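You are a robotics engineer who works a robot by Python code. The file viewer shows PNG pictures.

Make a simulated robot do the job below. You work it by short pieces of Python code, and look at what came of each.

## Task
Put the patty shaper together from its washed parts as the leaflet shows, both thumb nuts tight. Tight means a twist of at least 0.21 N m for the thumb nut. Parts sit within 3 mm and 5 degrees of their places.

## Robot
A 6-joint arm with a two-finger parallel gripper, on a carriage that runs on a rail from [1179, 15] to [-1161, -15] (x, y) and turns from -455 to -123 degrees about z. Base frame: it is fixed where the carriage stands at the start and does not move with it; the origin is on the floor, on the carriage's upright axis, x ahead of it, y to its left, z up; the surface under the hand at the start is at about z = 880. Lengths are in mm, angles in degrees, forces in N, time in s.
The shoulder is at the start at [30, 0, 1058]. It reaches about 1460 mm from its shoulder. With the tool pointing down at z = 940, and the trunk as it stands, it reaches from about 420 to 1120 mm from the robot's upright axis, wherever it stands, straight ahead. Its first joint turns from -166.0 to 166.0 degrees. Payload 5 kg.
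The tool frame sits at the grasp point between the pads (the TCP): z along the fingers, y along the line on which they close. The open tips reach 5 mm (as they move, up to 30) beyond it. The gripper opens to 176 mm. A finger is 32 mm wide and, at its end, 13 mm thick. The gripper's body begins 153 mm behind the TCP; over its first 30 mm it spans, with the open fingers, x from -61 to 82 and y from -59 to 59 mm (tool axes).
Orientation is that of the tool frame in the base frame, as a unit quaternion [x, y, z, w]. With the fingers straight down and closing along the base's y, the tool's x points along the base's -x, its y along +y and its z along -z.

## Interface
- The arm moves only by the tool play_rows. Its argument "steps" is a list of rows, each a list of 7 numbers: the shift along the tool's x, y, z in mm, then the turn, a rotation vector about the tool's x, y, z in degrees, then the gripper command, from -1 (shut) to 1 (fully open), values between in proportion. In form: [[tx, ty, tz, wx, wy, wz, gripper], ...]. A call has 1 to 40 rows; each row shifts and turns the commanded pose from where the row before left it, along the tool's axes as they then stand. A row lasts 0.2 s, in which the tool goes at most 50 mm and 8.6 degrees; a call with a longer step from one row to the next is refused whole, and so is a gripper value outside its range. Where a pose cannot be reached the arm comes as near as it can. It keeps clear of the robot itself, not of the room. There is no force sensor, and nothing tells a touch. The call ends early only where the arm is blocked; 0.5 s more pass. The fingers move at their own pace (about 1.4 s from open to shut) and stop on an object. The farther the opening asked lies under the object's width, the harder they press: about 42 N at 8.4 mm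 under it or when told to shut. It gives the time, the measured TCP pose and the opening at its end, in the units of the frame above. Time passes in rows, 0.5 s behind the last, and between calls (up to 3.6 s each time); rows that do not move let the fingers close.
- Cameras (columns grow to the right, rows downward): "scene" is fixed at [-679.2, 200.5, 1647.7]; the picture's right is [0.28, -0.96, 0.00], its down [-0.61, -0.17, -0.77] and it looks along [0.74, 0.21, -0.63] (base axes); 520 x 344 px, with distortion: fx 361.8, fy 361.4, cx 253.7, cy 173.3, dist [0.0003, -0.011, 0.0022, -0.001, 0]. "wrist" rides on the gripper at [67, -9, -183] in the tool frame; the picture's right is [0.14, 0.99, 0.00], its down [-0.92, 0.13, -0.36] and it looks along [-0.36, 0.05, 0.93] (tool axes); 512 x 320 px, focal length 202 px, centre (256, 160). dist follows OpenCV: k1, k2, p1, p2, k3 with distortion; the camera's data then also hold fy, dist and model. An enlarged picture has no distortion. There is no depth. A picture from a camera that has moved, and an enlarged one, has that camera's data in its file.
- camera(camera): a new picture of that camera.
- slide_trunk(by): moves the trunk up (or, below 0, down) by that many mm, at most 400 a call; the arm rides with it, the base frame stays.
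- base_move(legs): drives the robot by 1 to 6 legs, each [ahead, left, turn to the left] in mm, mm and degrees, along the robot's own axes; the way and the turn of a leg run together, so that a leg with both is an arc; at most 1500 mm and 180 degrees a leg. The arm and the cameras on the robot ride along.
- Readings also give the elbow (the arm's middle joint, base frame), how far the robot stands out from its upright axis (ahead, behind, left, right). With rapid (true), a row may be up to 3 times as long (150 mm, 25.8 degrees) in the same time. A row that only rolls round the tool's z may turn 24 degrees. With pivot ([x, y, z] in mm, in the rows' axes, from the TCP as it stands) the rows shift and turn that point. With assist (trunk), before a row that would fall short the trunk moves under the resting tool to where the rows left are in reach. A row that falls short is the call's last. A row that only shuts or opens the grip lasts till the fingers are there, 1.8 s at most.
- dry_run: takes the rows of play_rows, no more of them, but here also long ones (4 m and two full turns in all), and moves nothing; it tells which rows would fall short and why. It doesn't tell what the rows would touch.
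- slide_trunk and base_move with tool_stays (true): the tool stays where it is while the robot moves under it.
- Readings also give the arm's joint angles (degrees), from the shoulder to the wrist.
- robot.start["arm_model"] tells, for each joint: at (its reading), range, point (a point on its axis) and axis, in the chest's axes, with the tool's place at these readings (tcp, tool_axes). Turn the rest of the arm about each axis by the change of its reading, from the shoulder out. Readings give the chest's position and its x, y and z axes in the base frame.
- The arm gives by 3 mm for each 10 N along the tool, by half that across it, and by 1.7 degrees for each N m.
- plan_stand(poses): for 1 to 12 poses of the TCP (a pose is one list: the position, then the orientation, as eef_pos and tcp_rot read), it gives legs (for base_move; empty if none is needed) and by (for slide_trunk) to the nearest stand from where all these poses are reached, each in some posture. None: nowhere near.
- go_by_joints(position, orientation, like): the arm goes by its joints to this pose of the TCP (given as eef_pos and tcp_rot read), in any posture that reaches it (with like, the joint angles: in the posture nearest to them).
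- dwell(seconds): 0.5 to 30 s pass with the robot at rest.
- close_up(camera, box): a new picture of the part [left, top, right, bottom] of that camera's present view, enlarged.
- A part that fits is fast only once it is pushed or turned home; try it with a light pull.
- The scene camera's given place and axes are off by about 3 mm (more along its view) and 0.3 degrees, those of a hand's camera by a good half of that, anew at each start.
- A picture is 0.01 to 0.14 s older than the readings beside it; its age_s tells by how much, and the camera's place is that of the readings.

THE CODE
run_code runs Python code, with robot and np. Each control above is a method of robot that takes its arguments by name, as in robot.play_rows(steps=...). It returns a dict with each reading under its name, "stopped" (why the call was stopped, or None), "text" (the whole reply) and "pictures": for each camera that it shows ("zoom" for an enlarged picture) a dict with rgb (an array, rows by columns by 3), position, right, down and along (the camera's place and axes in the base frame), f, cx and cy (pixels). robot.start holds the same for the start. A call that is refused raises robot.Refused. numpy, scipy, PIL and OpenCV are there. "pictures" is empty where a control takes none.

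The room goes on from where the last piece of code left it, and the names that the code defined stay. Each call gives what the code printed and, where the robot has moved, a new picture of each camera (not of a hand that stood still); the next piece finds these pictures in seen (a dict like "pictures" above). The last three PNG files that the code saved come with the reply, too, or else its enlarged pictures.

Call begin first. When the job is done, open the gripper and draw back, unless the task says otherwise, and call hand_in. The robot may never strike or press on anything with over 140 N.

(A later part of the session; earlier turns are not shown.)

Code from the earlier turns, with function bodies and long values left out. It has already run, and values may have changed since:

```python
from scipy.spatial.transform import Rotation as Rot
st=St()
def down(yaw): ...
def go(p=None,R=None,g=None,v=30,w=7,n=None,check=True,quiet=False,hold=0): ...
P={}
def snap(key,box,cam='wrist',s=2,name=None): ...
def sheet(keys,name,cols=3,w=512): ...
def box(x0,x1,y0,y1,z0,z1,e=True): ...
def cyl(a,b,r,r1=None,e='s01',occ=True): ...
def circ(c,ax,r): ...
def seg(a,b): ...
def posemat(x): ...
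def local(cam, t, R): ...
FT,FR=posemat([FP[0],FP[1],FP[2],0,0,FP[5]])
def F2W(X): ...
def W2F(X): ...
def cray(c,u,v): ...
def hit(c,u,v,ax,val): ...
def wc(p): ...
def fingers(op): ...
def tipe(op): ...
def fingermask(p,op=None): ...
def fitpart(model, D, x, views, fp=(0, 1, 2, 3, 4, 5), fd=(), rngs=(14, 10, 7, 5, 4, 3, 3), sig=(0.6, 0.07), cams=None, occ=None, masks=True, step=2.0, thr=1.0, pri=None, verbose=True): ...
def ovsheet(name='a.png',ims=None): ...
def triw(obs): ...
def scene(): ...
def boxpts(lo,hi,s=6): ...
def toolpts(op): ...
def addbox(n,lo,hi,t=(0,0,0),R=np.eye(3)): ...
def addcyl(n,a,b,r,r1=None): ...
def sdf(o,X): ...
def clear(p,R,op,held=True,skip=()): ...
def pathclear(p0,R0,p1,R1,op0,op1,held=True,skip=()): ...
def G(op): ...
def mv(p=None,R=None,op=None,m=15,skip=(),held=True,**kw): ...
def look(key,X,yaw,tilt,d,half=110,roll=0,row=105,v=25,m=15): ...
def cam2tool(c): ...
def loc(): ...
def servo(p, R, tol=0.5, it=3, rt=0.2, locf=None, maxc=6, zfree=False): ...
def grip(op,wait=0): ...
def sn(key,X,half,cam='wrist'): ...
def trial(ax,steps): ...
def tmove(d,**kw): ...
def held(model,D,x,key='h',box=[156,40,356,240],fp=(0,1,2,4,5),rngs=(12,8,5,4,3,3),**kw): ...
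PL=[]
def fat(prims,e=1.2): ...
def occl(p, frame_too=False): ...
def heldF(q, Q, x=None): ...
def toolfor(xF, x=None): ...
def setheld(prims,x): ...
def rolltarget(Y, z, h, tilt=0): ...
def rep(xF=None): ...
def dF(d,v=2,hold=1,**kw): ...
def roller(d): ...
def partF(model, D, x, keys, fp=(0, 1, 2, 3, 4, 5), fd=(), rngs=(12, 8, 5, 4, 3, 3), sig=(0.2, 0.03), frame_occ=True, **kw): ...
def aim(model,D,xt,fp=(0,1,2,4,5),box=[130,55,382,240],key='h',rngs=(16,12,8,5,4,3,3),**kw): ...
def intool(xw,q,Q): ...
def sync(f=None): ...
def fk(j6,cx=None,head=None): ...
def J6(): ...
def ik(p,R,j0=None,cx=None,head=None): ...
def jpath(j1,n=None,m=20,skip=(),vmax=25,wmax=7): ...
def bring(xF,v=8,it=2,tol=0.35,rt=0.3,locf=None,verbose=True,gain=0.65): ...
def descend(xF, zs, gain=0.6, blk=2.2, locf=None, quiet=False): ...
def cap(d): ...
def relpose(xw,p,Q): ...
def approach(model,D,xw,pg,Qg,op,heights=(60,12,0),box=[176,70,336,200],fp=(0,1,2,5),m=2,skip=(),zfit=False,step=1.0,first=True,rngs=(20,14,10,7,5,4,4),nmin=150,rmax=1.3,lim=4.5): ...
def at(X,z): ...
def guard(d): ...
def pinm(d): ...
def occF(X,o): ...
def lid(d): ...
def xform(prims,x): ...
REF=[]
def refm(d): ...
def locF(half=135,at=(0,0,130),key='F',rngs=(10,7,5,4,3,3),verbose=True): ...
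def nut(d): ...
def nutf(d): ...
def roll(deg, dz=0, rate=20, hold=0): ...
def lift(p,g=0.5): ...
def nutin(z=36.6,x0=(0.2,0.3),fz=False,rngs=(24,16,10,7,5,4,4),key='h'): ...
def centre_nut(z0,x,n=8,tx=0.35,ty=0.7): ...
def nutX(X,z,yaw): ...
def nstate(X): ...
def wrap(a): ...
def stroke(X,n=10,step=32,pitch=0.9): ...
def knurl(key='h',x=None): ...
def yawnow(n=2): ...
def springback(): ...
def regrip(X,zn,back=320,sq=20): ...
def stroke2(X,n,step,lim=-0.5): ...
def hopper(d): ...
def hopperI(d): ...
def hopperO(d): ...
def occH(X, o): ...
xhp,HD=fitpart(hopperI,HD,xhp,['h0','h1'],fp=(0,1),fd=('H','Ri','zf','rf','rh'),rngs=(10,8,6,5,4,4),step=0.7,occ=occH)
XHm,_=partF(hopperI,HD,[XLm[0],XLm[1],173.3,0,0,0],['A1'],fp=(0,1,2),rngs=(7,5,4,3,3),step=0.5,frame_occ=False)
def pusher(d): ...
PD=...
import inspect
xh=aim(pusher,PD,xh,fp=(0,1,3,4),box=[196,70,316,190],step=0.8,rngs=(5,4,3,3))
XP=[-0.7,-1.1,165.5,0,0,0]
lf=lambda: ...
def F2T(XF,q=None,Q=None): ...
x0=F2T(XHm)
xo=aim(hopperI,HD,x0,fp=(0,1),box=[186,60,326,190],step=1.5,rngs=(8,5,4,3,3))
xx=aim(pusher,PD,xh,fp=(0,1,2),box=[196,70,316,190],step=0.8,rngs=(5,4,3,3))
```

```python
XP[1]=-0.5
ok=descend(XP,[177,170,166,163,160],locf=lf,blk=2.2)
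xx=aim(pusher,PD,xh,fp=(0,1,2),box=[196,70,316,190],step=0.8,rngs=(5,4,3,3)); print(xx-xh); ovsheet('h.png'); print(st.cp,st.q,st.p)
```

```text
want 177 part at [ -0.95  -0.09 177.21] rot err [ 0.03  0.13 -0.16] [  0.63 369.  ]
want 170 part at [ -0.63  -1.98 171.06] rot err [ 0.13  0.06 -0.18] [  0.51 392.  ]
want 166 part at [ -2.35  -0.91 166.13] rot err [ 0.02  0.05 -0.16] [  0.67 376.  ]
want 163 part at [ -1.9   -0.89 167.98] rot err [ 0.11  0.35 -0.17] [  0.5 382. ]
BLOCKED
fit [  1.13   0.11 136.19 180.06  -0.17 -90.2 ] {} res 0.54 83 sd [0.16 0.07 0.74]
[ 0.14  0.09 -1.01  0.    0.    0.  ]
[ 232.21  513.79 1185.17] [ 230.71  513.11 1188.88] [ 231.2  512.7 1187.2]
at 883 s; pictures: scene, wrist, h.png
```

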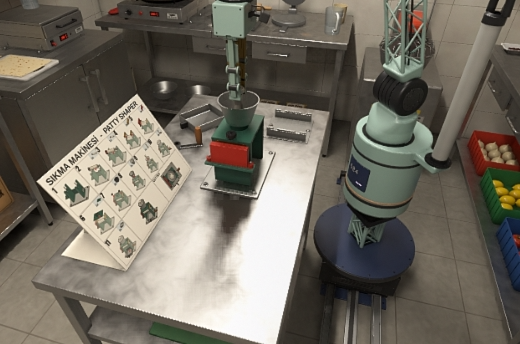

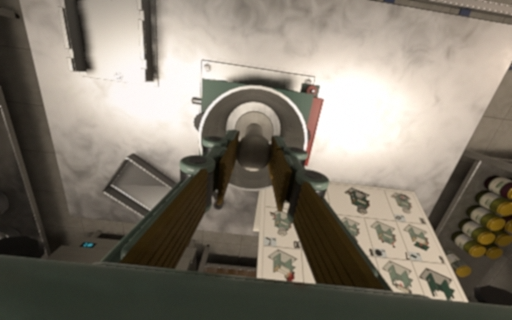

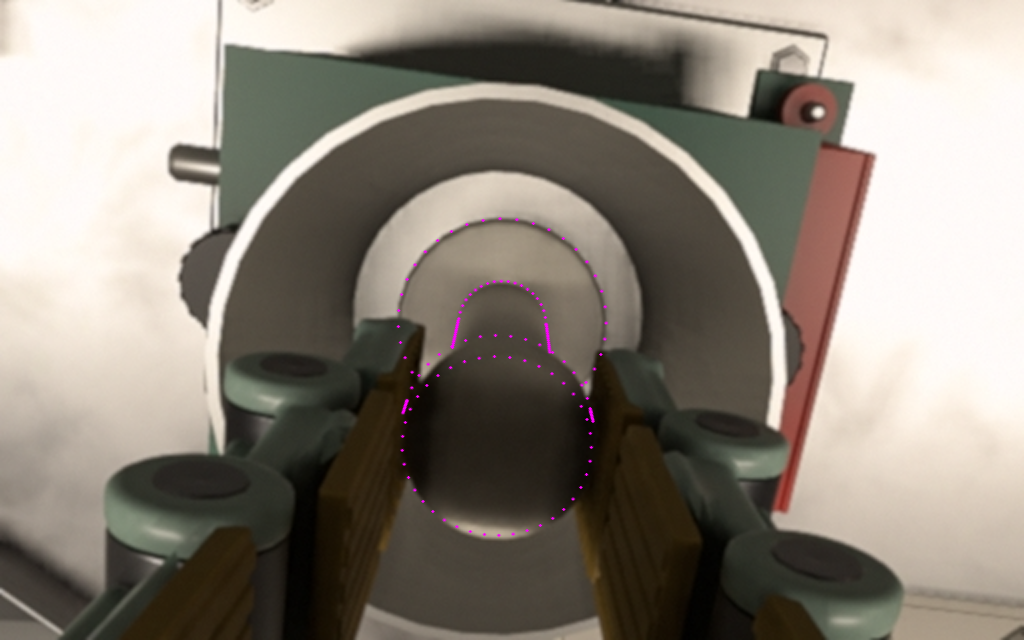

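```python
for dz in (-2.5,-1.5):
    dF([0.3,0,dz],hold=2); q,Q=lf(); print(heldF(q,Q)[0],st.cp[2],st.p[2],st.res)
dF([0,0,5.5],hold=2); q,Q=lf(); print(heldF(q,Q)[0],st.cp[2],st.p[2],st.res)
xx=aim(pusher,PD,xh,fp=(0,1,2),box=[196,70,316,190],step=0.8,rngs=(5,4,3,3)); print(xx-xh)
```

```text
[ -1.88  -0.87 168.05] 1182.674328121514 1187.2 (0.5503404007980224, 380)
[ -1.96  -0.81 167.95] 1181.174328121514 1187.2 (0.48391381360105445, 388)
[ -1.17  -0.43 167.59] 1186.674328121514 1186.1 (0.6179525010785559, 377)
fit [  1.1    0.09 135.91 180.06  -0.17 -90.2 ] {} res 0.45 78 sd [0.16 0.07 0.79]
[ 0.12  0.06 -1.29  0.    0.    0.  ]
at 886 s; pictures: scene, wrist, h.png
```

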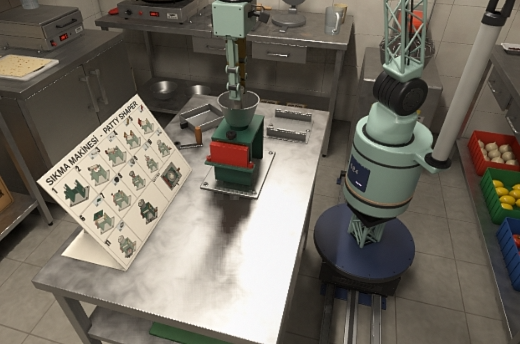

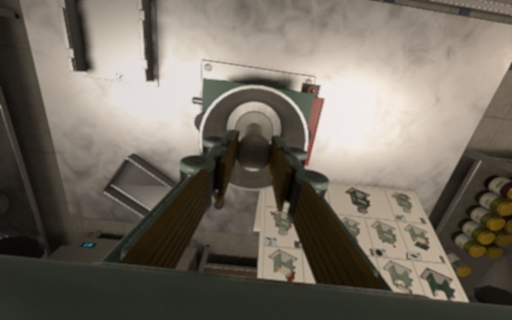

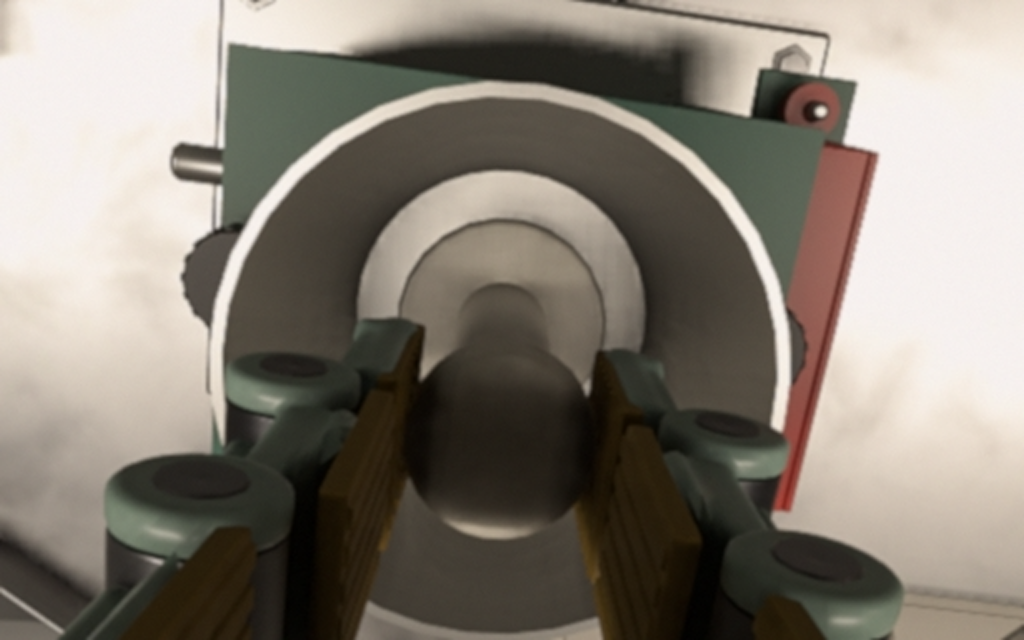

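```python
grip(44); grip(70,wait=1); st.hp=None; st.held=None
go(st.cp+[0,0,70],v=12,hold=1,quiet=True)
XPm=np.array([-1,-0.7,166,0,0,0.])
addcyl('pusherP',F2W([-1,-0.7,250]),F2W([-1,-0.7,301]),19)
sync(lf)
look('pv1',F2W([0,0,230]),90,28,330,half=120)
q,Q=sync(lambda:locF(at=(0,0,170),half=160,key='pv1',verbose=True))
x=partF(pusher,PD,XPm,['pv1'],fp=(0,1,2),step=1.0,frame_occ=False); print(x); ovsheet('h.png')
```

```text
opening 43.7
opening 69.6
t 891.3 p [ 229.2  474.1 1255.9] err [ 1.35  0.22 -1.33] rerr [-0.26, -0.02, 0.41] open 69.6 J [-14.7, -0.4, 0.0, 115.3, -28.4, 51.4, 68.6] stop None
 locF dv [-0.9  -0.51  1.22 -0.09  0.03  0.06] sd [0.27 0.25 0.26] res [  0.36 496.  ]
fit [ -0.55  -3.41 172.39   0.     0.     0.  ] {} res 0.37 88 sd [0.23 0.92 1.02]
(array([ -0.55,  -3.41, 172.39,   0.  ,   0.  ,   0.  ]), {'zf': np.float64(33.46490294887584), 'tf': 3.0, 'rp': np.float64(19.720650213963147), 'rf': np.float64(27.742781478727427), 'rs': np.float64(11.672213540295346), 'zk': np.float64(120.65032053940442), 'rk': np.float64(17.99133205543046), 'H': np.float64(133.81621269032013)})
at 891 s; pictures: scene, wrist, h.png
```

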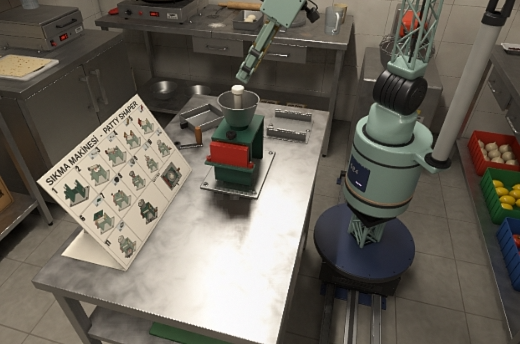

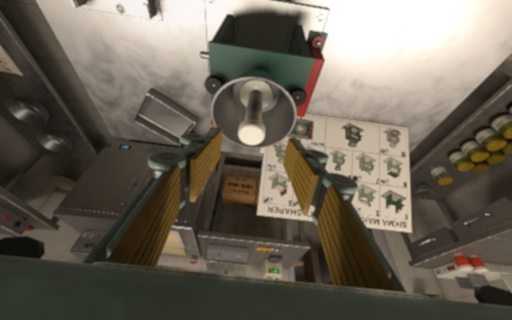

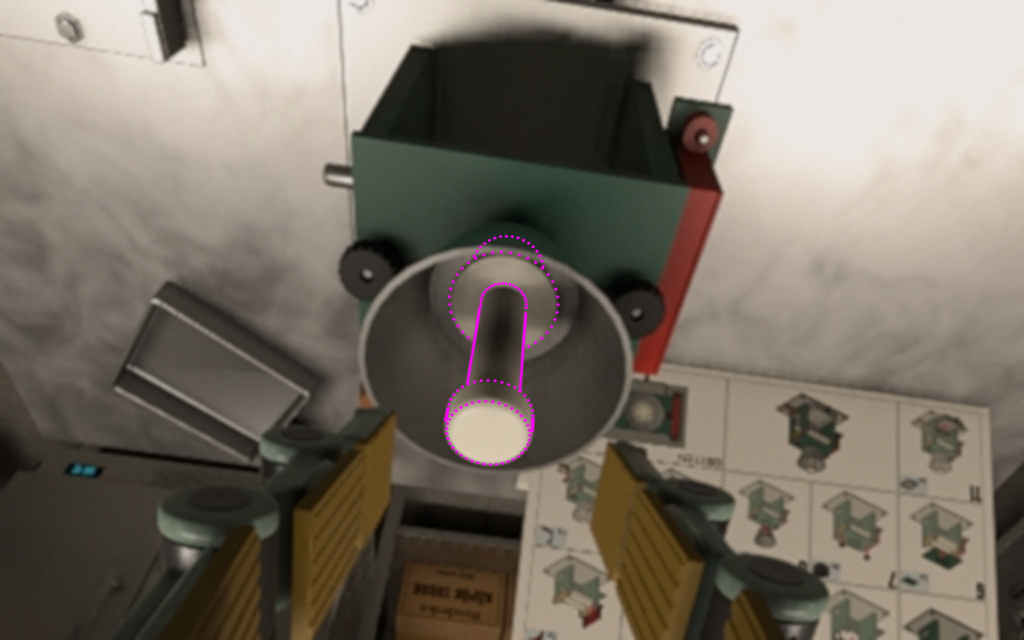

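```python
snap('pz1',[221,70,291,150],s=6,name='z1.png')
look('pv2',F2W([0,0,230]),150,22,330,half=120)
q,Q=sync(lambda:locF(at=(0,0,170),half=160,key='pv2',verbose=True))
snap('pz2',[216,70,296,150],s=6,name='z2.png')
look('pv3',F2W([0,0,230]),30,22,330,half=120)
q,Q=sync(lambda:locF(at=(0,0,170),half=160,key='pv3',verbose=True))
snap('pz3',[216,70,296,150],s=6,name='z3.png')
x=partF(pusher,PD,XPm,['pv1','pv2','pv3'],fp=(0,1,2,3,4),step=1.0,frame_occ=False); print(x[0]); ovsheet('h.png')
sheet(['pz1','pz2','pz3'],'z.png')
```

```text
t 894.4 p [ 251.5  497.8 1259.5] err [ 0.66  0.37 -1.05] rerr [0.31, -0.23, -0.3] open 69.6 J [5.8, -1.4, 0.0, 114.2, 12.8, 48.0, -33.7] stop None
 locF dv [-0.17  0.21 -0.27 -0.03 -0.    0.11] sd [0.27 0.24 0.4 ] res [  0.53 441.  ]
t 899.1 p [ 209.2  502.2 1259. ] err [ 0.06 -2.66 -1.55] rerr [0.08, 0.42, 0.02] open 69.6 J [-12.8, 13.9, 0.0, 94.9, -20.5, 80.0, 117.0] stop None
 locF dv [ 0.54  0.48 -0.41  0.04 -0.08 -0.09] sd [0.25 0.24 0.43] res [  0.52 634.  ]
fit [ -2.11   4.08 168.85   2.2    0.65   0.  ] {} res 0.54 228 sd [1.32 1.23 0.3  0.54 0.59]
[ -2.11   4.08 168.85   2.2    0.65   0.  ]
at 899 s; pictures: scene, wrist, h.png, z.png
```

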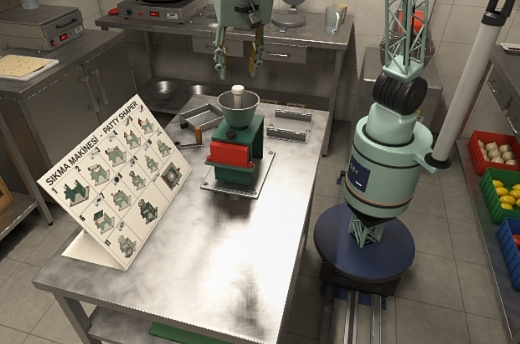

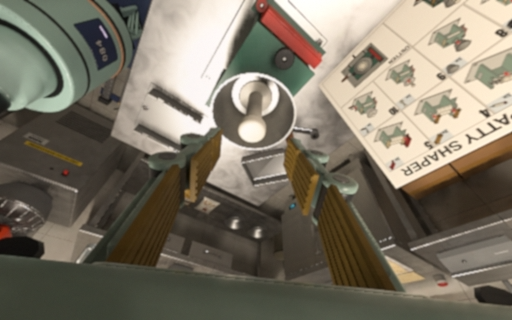

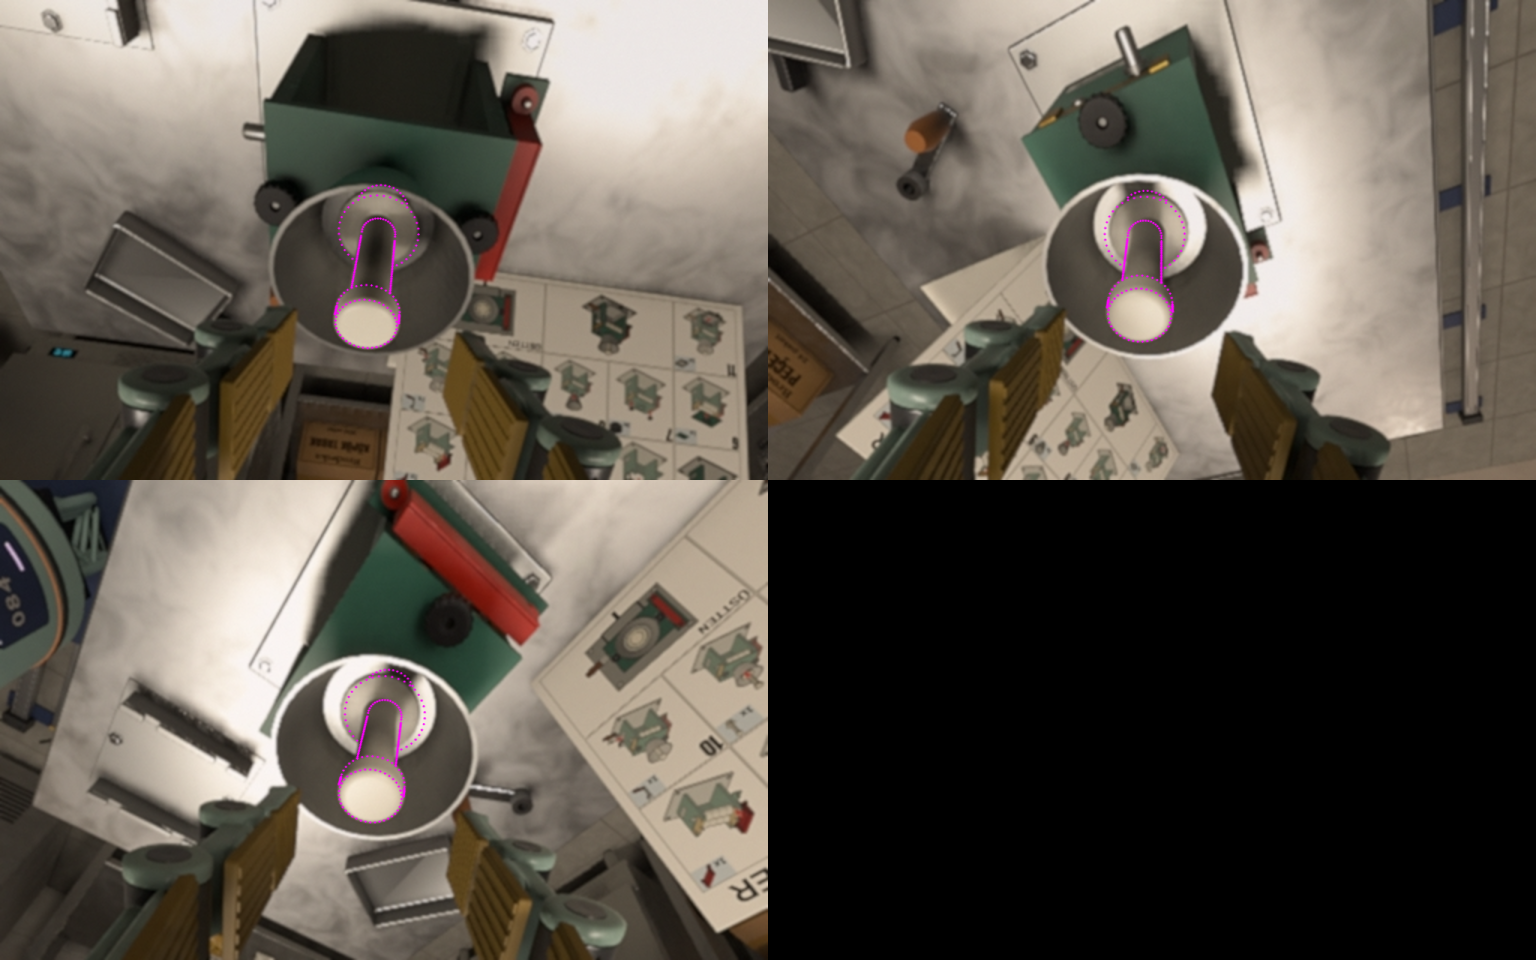

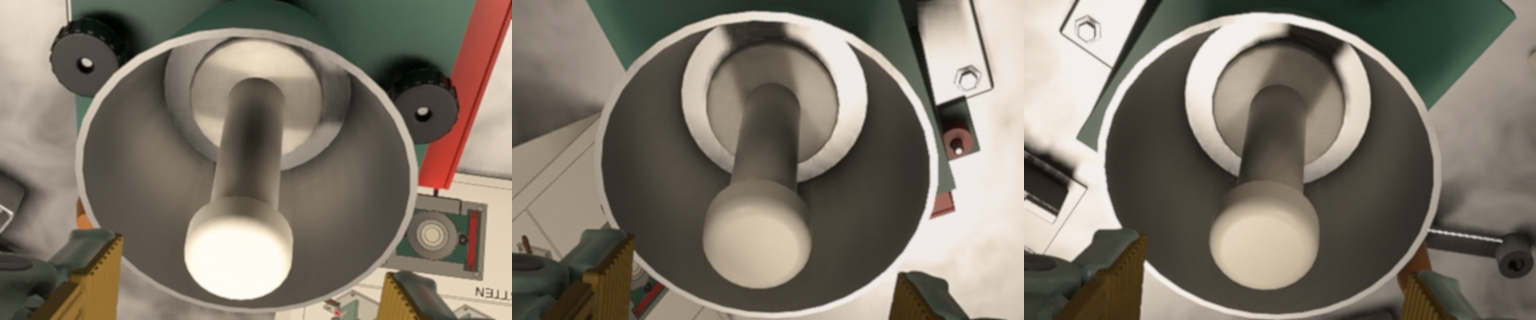

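```python
def c1(d): return [circ((0,0,0),(0,0,1),d['r'])]
for nm,r,z in (('flange',27.7,200.5),('floor',39,196),('knobtop',17.1,300)):
    x=partF(c1,{'r':r},np.array([-0.8,-1,z,0,0,0.]),['pv1','pv2','pv3'],fp=(0,1,2),fd=('r',),step=1.0,frame_occ=False,rngs=(6,5,4,3,3,2)); print(nm,x[0],x[1])
    if nm=='flange': ovsheet('h.png')
print([k for k in P if k.startswith('p')])
```

```text
numpy/_core/fromnumeric.py:3860: RuntimeWarning: Mean of empty slice.
  return _methods._mean(a, axis=axis, dtype=dtype,
numpy/_core/_methods.py:144: RuntimeWarning: invalid value encountered in scalar divide
  ret = ret.dtype.type(ret / rcount)
fit [ -0.8  -1.  200.5   0.    0.    0. ] {'r': 27.7} res nan 0 sd [31.62 31.62 31.62]
flange [ -0.8  -1.  200.5   0.    0.    0. ] {'r': np.float64(27.7)}
fit [ -0.8  -1.  196.    0.    0.    0. ] {'r': 39.0} res nan 0 sd [31.62 31.62 31.62]
floor [ -0.8  -1.  196.    0.    0.    0. ] {'r': np.float64(39.0)}
fit [ -0.66  -0.62 300.61   0.     0.     0.  ] {'r': 17.6} res 0.38 94 sd [0.2  0.23 0.36]
knobtop [ -0.66  -0.62 300.61   0.     0.     0.  ] {'r': np.float64(17.621676196126263)}
['p0', 'p1', 'p2', 'pv1', 'pz1', 'pv2', 'pz2', 'pv3', 'pz3']
at 899 s; pictures: h.png
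```

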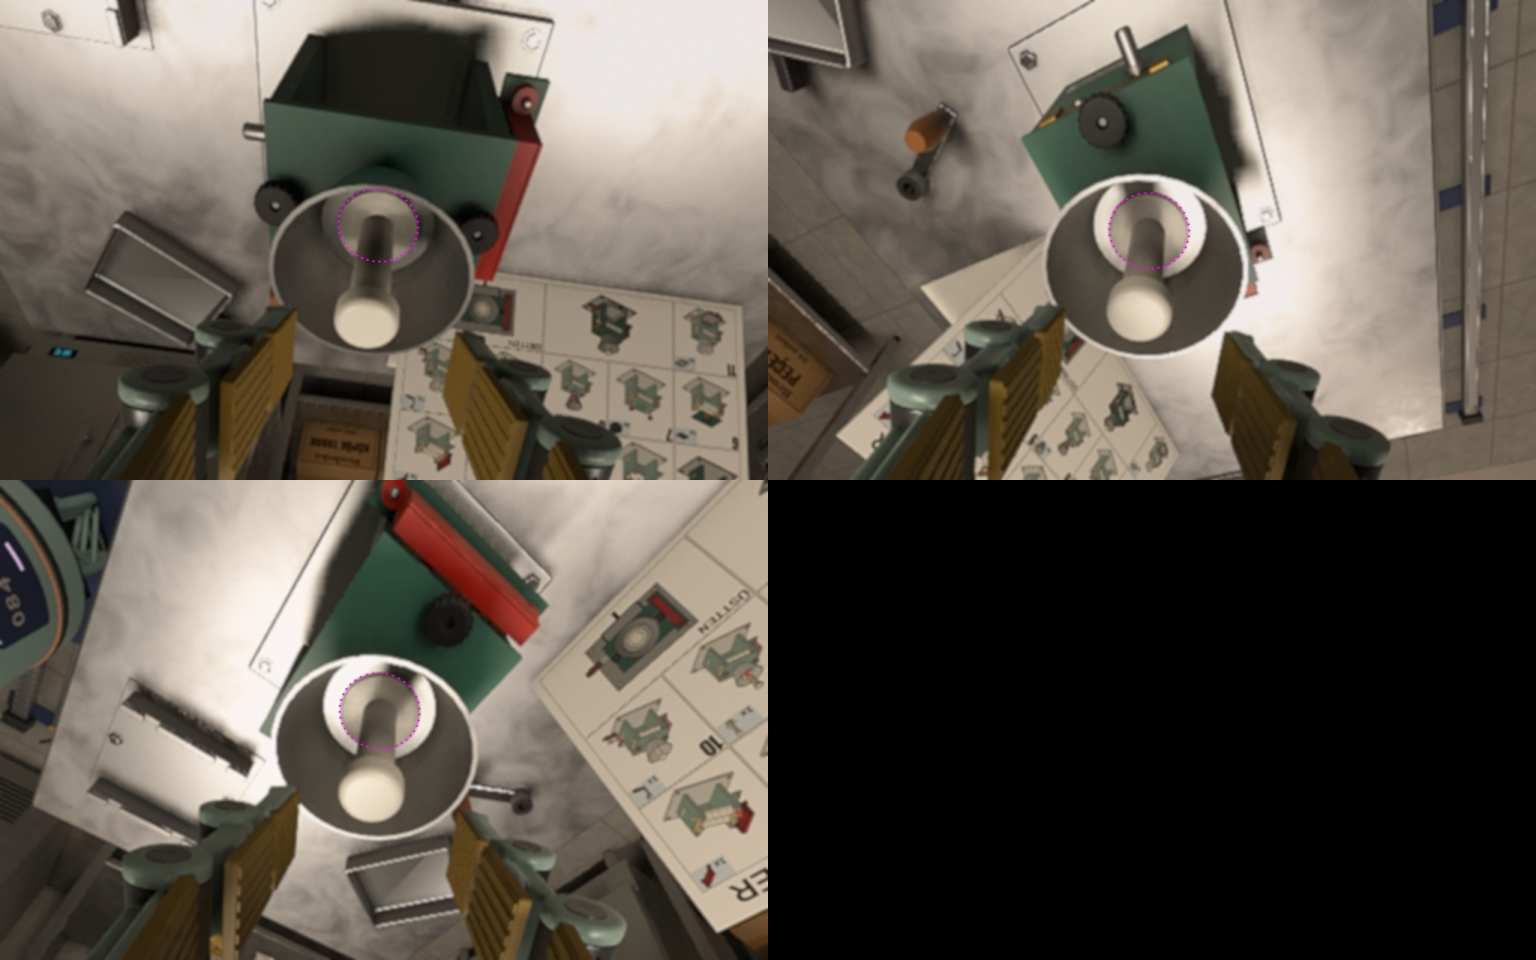

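```python
ks=['pv1','pv2','pv3']; cams=[local(wc(P[k]),FT,FR) for k in ks]
def occ_in(X,o):
    d=o-X; s=(261-X[:,2])/d[:,2]; R_=X[:,:2]+d[:,:2]*s[:,None]
    hid=np.linalg.norm(R_-[-0.7,-1.1],axis=1)>56
    for z in np.arange(204,303,3):
        s=(z-X[:,2])/d[:,2]; R_=X[:,:2]+d[:,:2]*s[:,None]
        hid|=np.linalg.norm(R_-[-0.7,-0.7],axis=1)<(15 if z<283 else 21)
    return hid
for nm,r,z in (('floor',39,196),('flange',27.7,200.5)):
    x=fitpart(c1,{'r':r},np.array([-0.8,-1,z,0,0,0.]),ks,fp=(0,1,2),fd=('r',),step=1.0,cams=cams,occ=occ_in,sig=(0.2,0.03),rngs=(5,4,3,3,2)); print(nm,x[0],x[1])
for k in ['p0','p1','p2']: print(k,P[k]['rgb'].shape)
sheet(['p0','p1','p2'],'z.png')
```

```text
fit [ -0.51  -1.25 196.94   0.     0.     0.  ] {'r': 39.2} res 0.15 62 sd [0.23 0.25 0.67]
floor [ -0.51  -1.25 196.94   0.     0.     0.  ] {'r': np.float64(39.175977018368265)}
fit [ -0.45  -0.61 200.3    0.     0.     0.  ] {'r': 28.0} res 0.36 76 sd [0.23 0.25 0.63]
flange [ -0.45  -0.61 200.3    0.     0.     0.  ] {'r': np.float64(28.026827671219475)}
p0 (640, 1024, 3)
p1 (640, 1024, 3)
p2 (640, 1024, 3)
at 899 s; pictures: z.png
```

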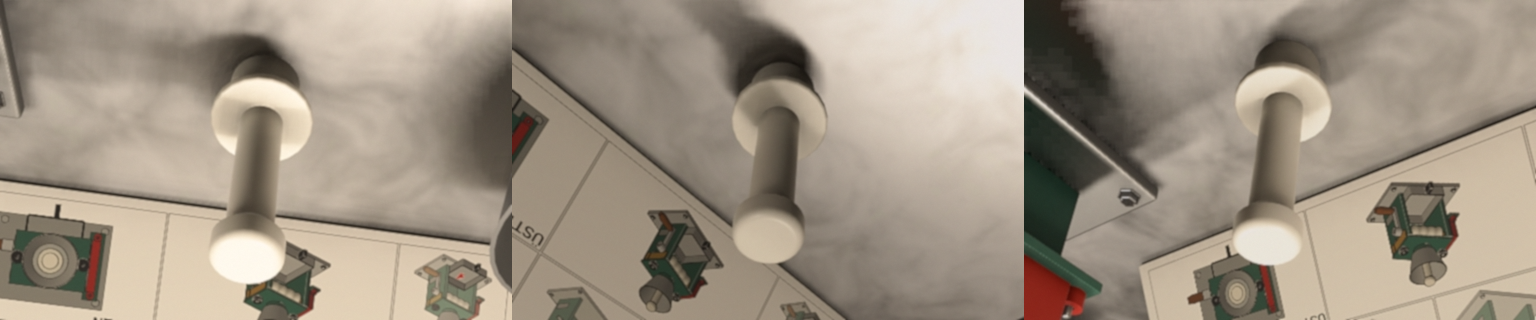

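```python
XPm=np.array([-0.6,-0.6,167,0,0,0.]); PL.append((pusher(PD),list(XPm)))
Xc=np.array([312,750,900.])
mv(st.cp+[0,0,30],st.cR,op=120,quiet=True)
mv([330,700,1260],down(110),m=10,quiet=True)
look('c2',Xc,110,0,290,half=80)
look('c3',Xc,190,35,290,half=80)
look('c4',Xc,150,35,290,half=80)
sheet(['c2','c3','c4'],'z.png',cols=2,w=768)
```

```text
too close [('leaflet', 13.3), ('crank', 31.8), ('tray', 67.3)]
Traceback (most recent call last):
  File "code131", line 5, in <module>
    look('c2',Xc,110,0,290,half=80)
    ~~~~^^^^^^^^^^^^^^^^^^^^^^^^^^^
RuntimeError: clearance
at 903 s; pictures: scene, wrist
```

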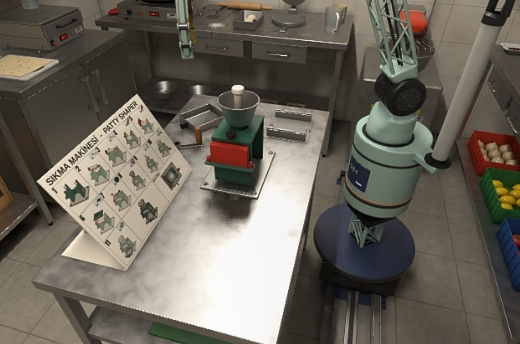

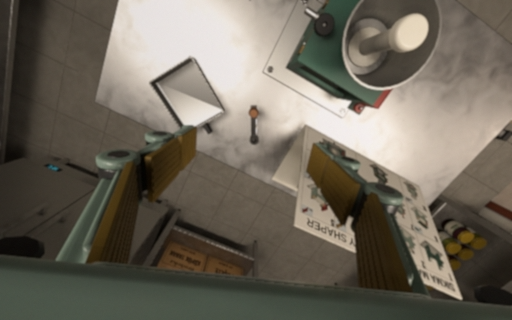

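```python
grip(70)
look('c2',Xc,113,0,310,half=80)
mv(st.cp+[20,0,40],st.cR,quiet=True)
look('c3',Xc,200,35,300,half=80)
look('c4',Xc,160,35,300,half=80)
sheet(['c2','c3','c4'],'z.png',cols=2,w=768)
```

```text
opening 70.3
t 906.9 p [ 296.3  780.7 1025.2] err [ 2.09  0.48 -0.09] rerr [0.06, -0.32, -0.16] open 69.3 J [15.3, 33.5, 0.0, 89.1, -0.4, 57.5, 1.0] stop None
t 911.7 p [ 349.   760.  1016.3] err [0.78 1.84 1.28] rerr [-0.15, -0.4, -0.0] open 69.3 J [32.1, 35.4, 0.0, 95.1, 37.8, 64.3, -124.5] stop None
t 914.1 p [ 346.   733.6 1014.5] err [ 1.01  0.63 -0.52] rerr [-0.34, -0.46, 0.04] open 69.3 J [30.1, 24.9, 0.0, 116.2, 58.2, 35.7, -109.0] stop None
at 914 s; pictures: scene, wrist, c3.png, c4.png, z.png
```

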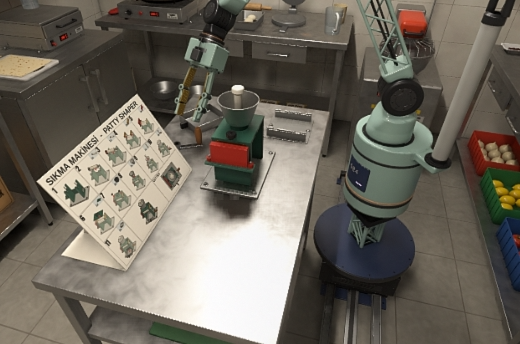

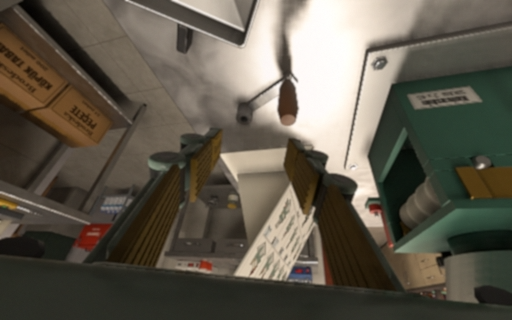

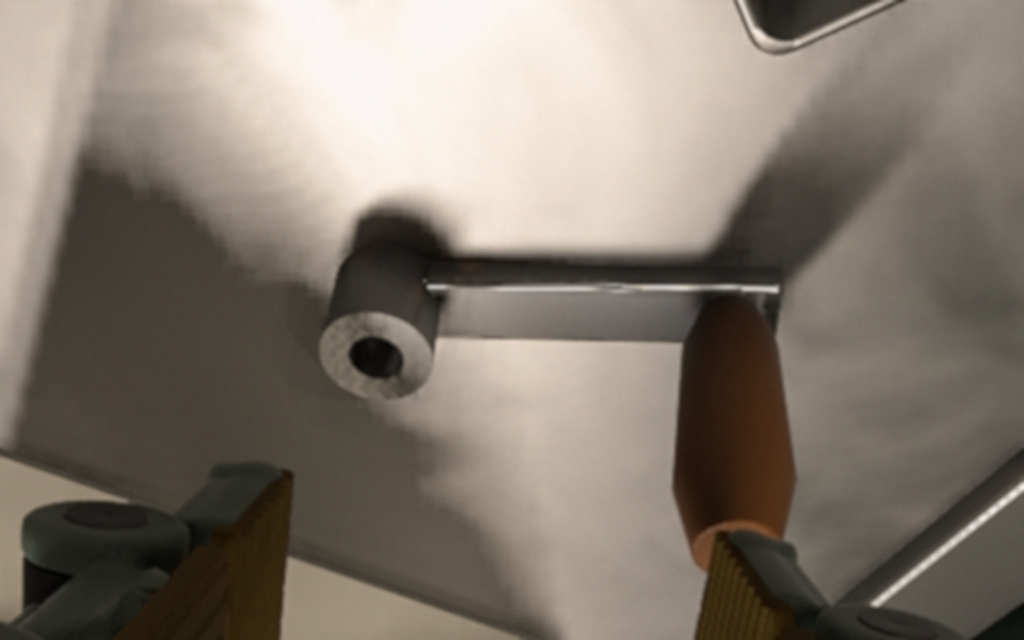

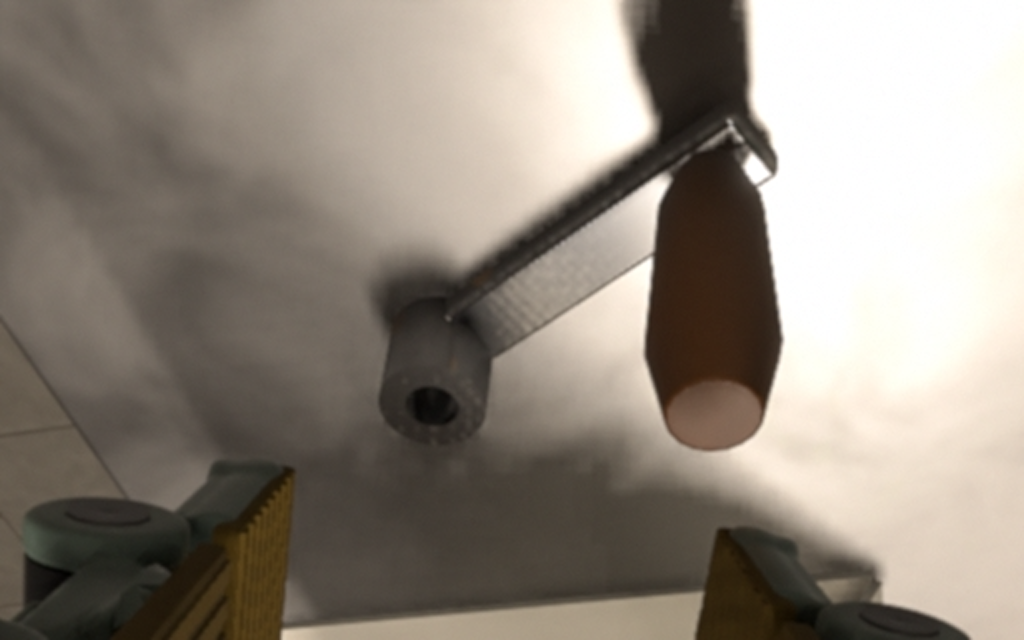

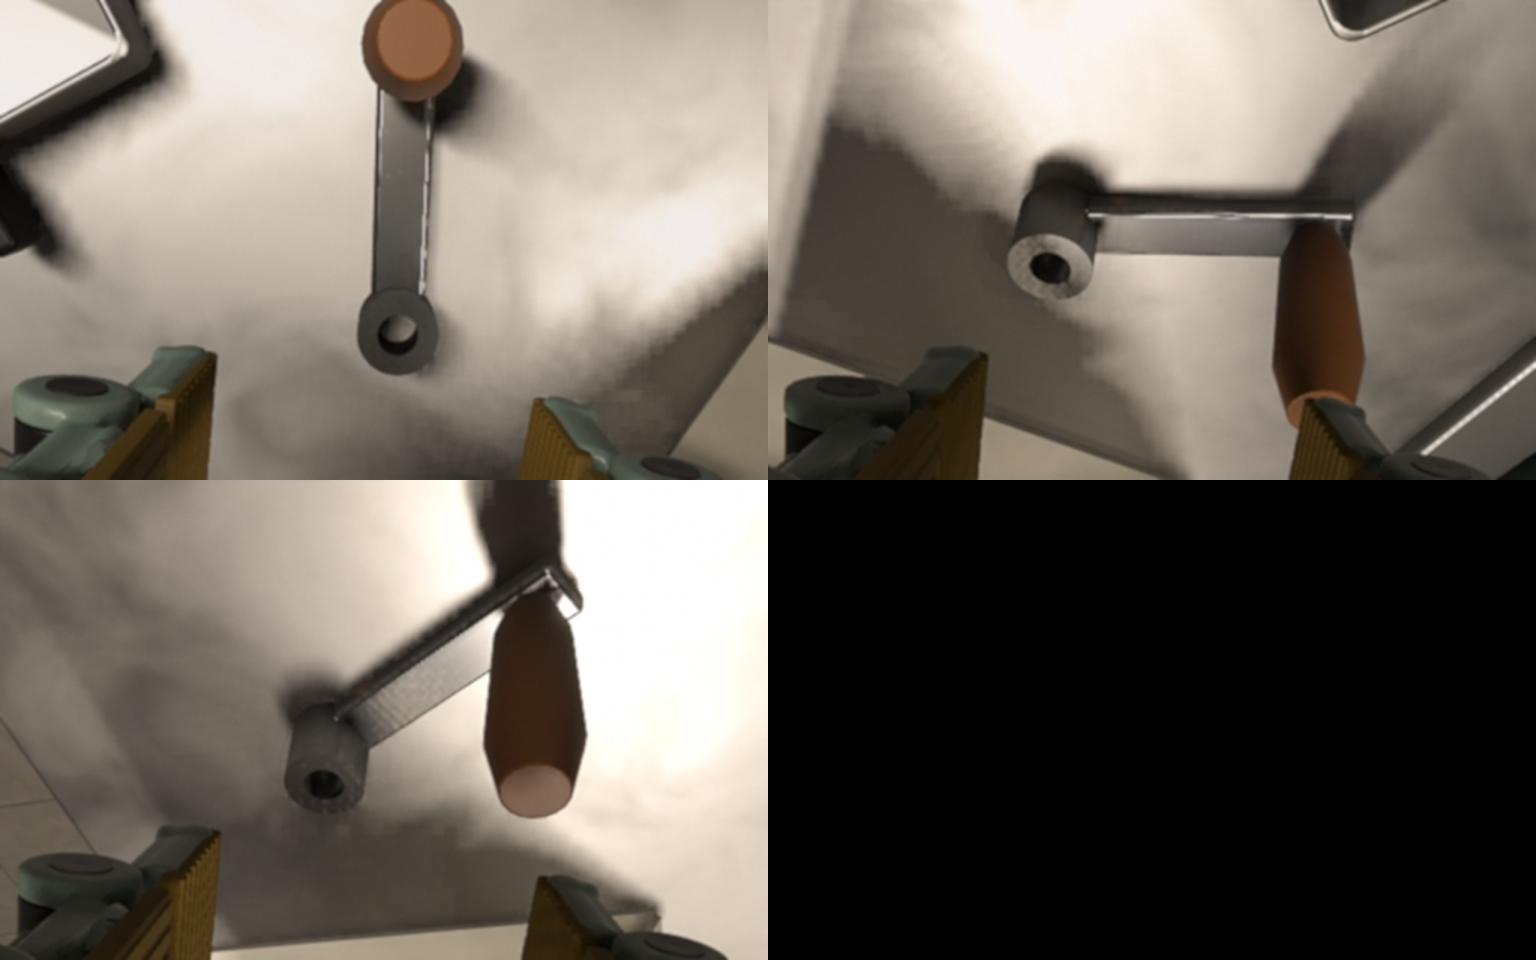

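```python
s=1024/768
hub=triw([('c2',398*s,335*s),('c3',375,356),('c4',434,405)]); print(hub)
ht=triw([('c2',414*s,37*s),('c4',714,414)]); print(ht)
cor=triw([('c3',780,288),('c4',730,122)]); print(cor)
def crank(d):
    g=type('G',(),d)
    return [cyl((0,0,0),(0,0,g.hh),g.rh,e='s1'),circ((0,0,g.hh),(0,0,1),g.ri),box(10.5,g.La,-g.w,g.w,0,g.ta),
            cyl((g.L,0,g.ta+1),(g.L,0,g.z1),g.r0,g.r1,e='s'),cyl((g.L,0,g.z1),(g.L,0,g.z2),g.r1,g.r2,e='s'),cyl((g.L,0,g.z2),(g.L,0,g.z3),g.r2,g.r3,e='s1')]
hb=np.array(hub[0] if isinstance(hub,tuple) else hub); hp_=np.array(ht[0] if isinstance(ht,tuple) else ht)
yaw=np.degrees(np.arctan2(*(hp_-hb)[[1,0]])); print(yaw,np.linalg.norm((hp_-hb)[:2]))
CRD=dict(hh=hb[2]-879.8,rh=13,ri=6.2,La=np.linalg.norm((hp_-hb)[:2])+10,w=9,ta=7,L=np.linalg.norm((hp_-hb)[:2]),z1=24,z2=hp_[2]-879.8-16,z3=hp_[2]-879.8,r0=8,r1=11.5,r2=13.5,r3=9.5)
xc=np.array([hb[0],hb[1],879.8,0,0,yaw])
xc,CRD=fitpart(crank,CRD,xc,['c2','c3','c4'],fp=(0,1,5),fd=tuple(CRD.keys()),step=1.0,rngs=(16,12,8,6,5,4,4)); ovsheet('h.png')
```

```text
(array([291.19, 771.13, 903.06]), [0.29, 0.74, 0.75])
(array([330.73, 701.39, 956.49]), [0.1, 0.1])
(array([343.32, 696.2 , 888.8 ]), [0.38, 0.38])
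-60.44933298740866 80.17030440733778
fit [292.08 770.91 879.8    0.     0.   -60.43] {'hh': 26.3, 'rh': 12.8, 'ri': 6.2, 'La': 90.4, 'w': 8.2, 'ta': 10.6, 'L': 79.4, 'z1': 23.0, 'z2': 62.6, 'z3': 80.2, 'r0': 6.9, 'r1': 10.5, 'r2': 12.5, 'r3': 8.6} res 0.43 1161 sd [0.41 0.36 0.07]
at 914 s; pictures: h.png
```

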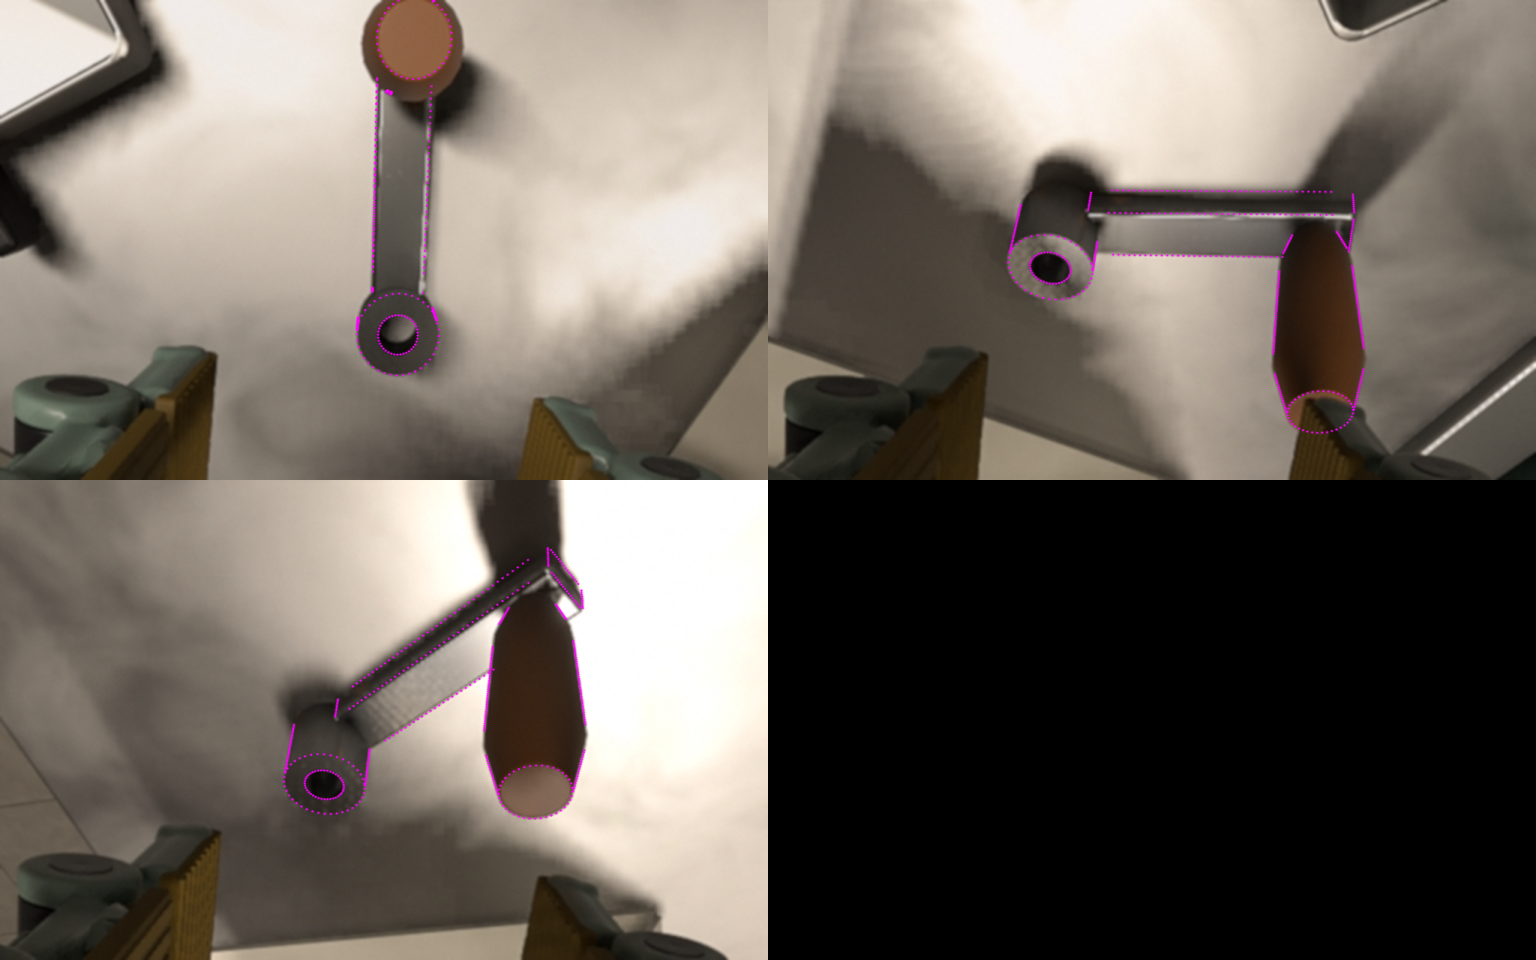

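```python
def crank(d):
    g=type('G',(),d); z=g.ta
    return [cyl((0,0,0),(0,0,g.hh),g.rh,e='s1'),circ((0,0,g.hh),(0,0,1),g.ri),box(10.5,g.La,-g.w,g.w,0,g.ta,e=False),
            seg((12,-g.w,z),(g.La,-g.w,z)),seg((12,g.w,z),(g.La,g.w,z)),seg((g.La,-g.w,z),(g.La,g.w,z)),
            cyl((g.L,0,g.ta+1),(g.L,0,g.z1),g.r0,g.r1,e='s'),cyl((g.L,0,g.z1),(g.L,0,g.z2),g.r1,g.r2,e='s'),cyl((g.L,0,g.z2),(g.L,0,g.z3),g.r2,g.r3,e='s1')]
look('c5',[312,750,895],215,58,290,half=75)
xc,CRD=fitpart(crank,CRD,xc,['c2','c3','c4','c5'],fp=(0,1,5),fd=tuple(CRD.keys()),step=1.0,rngs=(16,12,8,6,5,4,4)); ovsheet('h.png')
```

```text
too close [('crank', 5.6), ('tray', 33.4), ('table', 72.1)]
Traceback (most recent call last):
  File "code134", line 6, in <module>
    look('c5',[312,750,895],215,58,290,half=75)
    ~~~~^^^^^^^^^^^^^^^^^^^^^^^^^^^^^^^^^^^^^^^
RuntimeError: clearance
at 914 s; pictures: none, as the robot has not moved
```

```python
mv(st.cp+[30,10,30],st.cR,quiet=True)
look('c5',[312,750,895],205,55,370,half=75)
xc,CRD=fitpart(crank,CRD,xc,['c2','c3','c4','c5'],fp=(0,1,5),fd=tuple(CRD.keys()),step=1.0,rngs=(16,12,8,6,5,4,4)); ovsheet('h.png')
```

```text
t 917.6 p [ 436.1  804.1 1025.6] err [0.05 0.35 1.14] rerr [-0.19, -0.13, 0.12] open 69.3 J [42.9, 45.7, 0.0, 83.4, 45.6, 86.9, -137.0] stop None
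fit [290.91 771.09 879.8    0.     0.   -60.63] {'hh': 24.5, 'rh': 12.8, 'ri': 6.2, 'La': 91.0, 'w': 7.8, 'ta': 8.9, 'L': 79.9, 'z1': 20.5, 'z2': 60.5, 'z3': 78.5, 'r0': 7.0, 'r1': 10.6, 'r2': 12.6, 'r3': 8.7} res 0.38 1381 sd [0.53 0.31 0.07]
at 918 s; pictures: scene, wrist, c5.png, h.png
```

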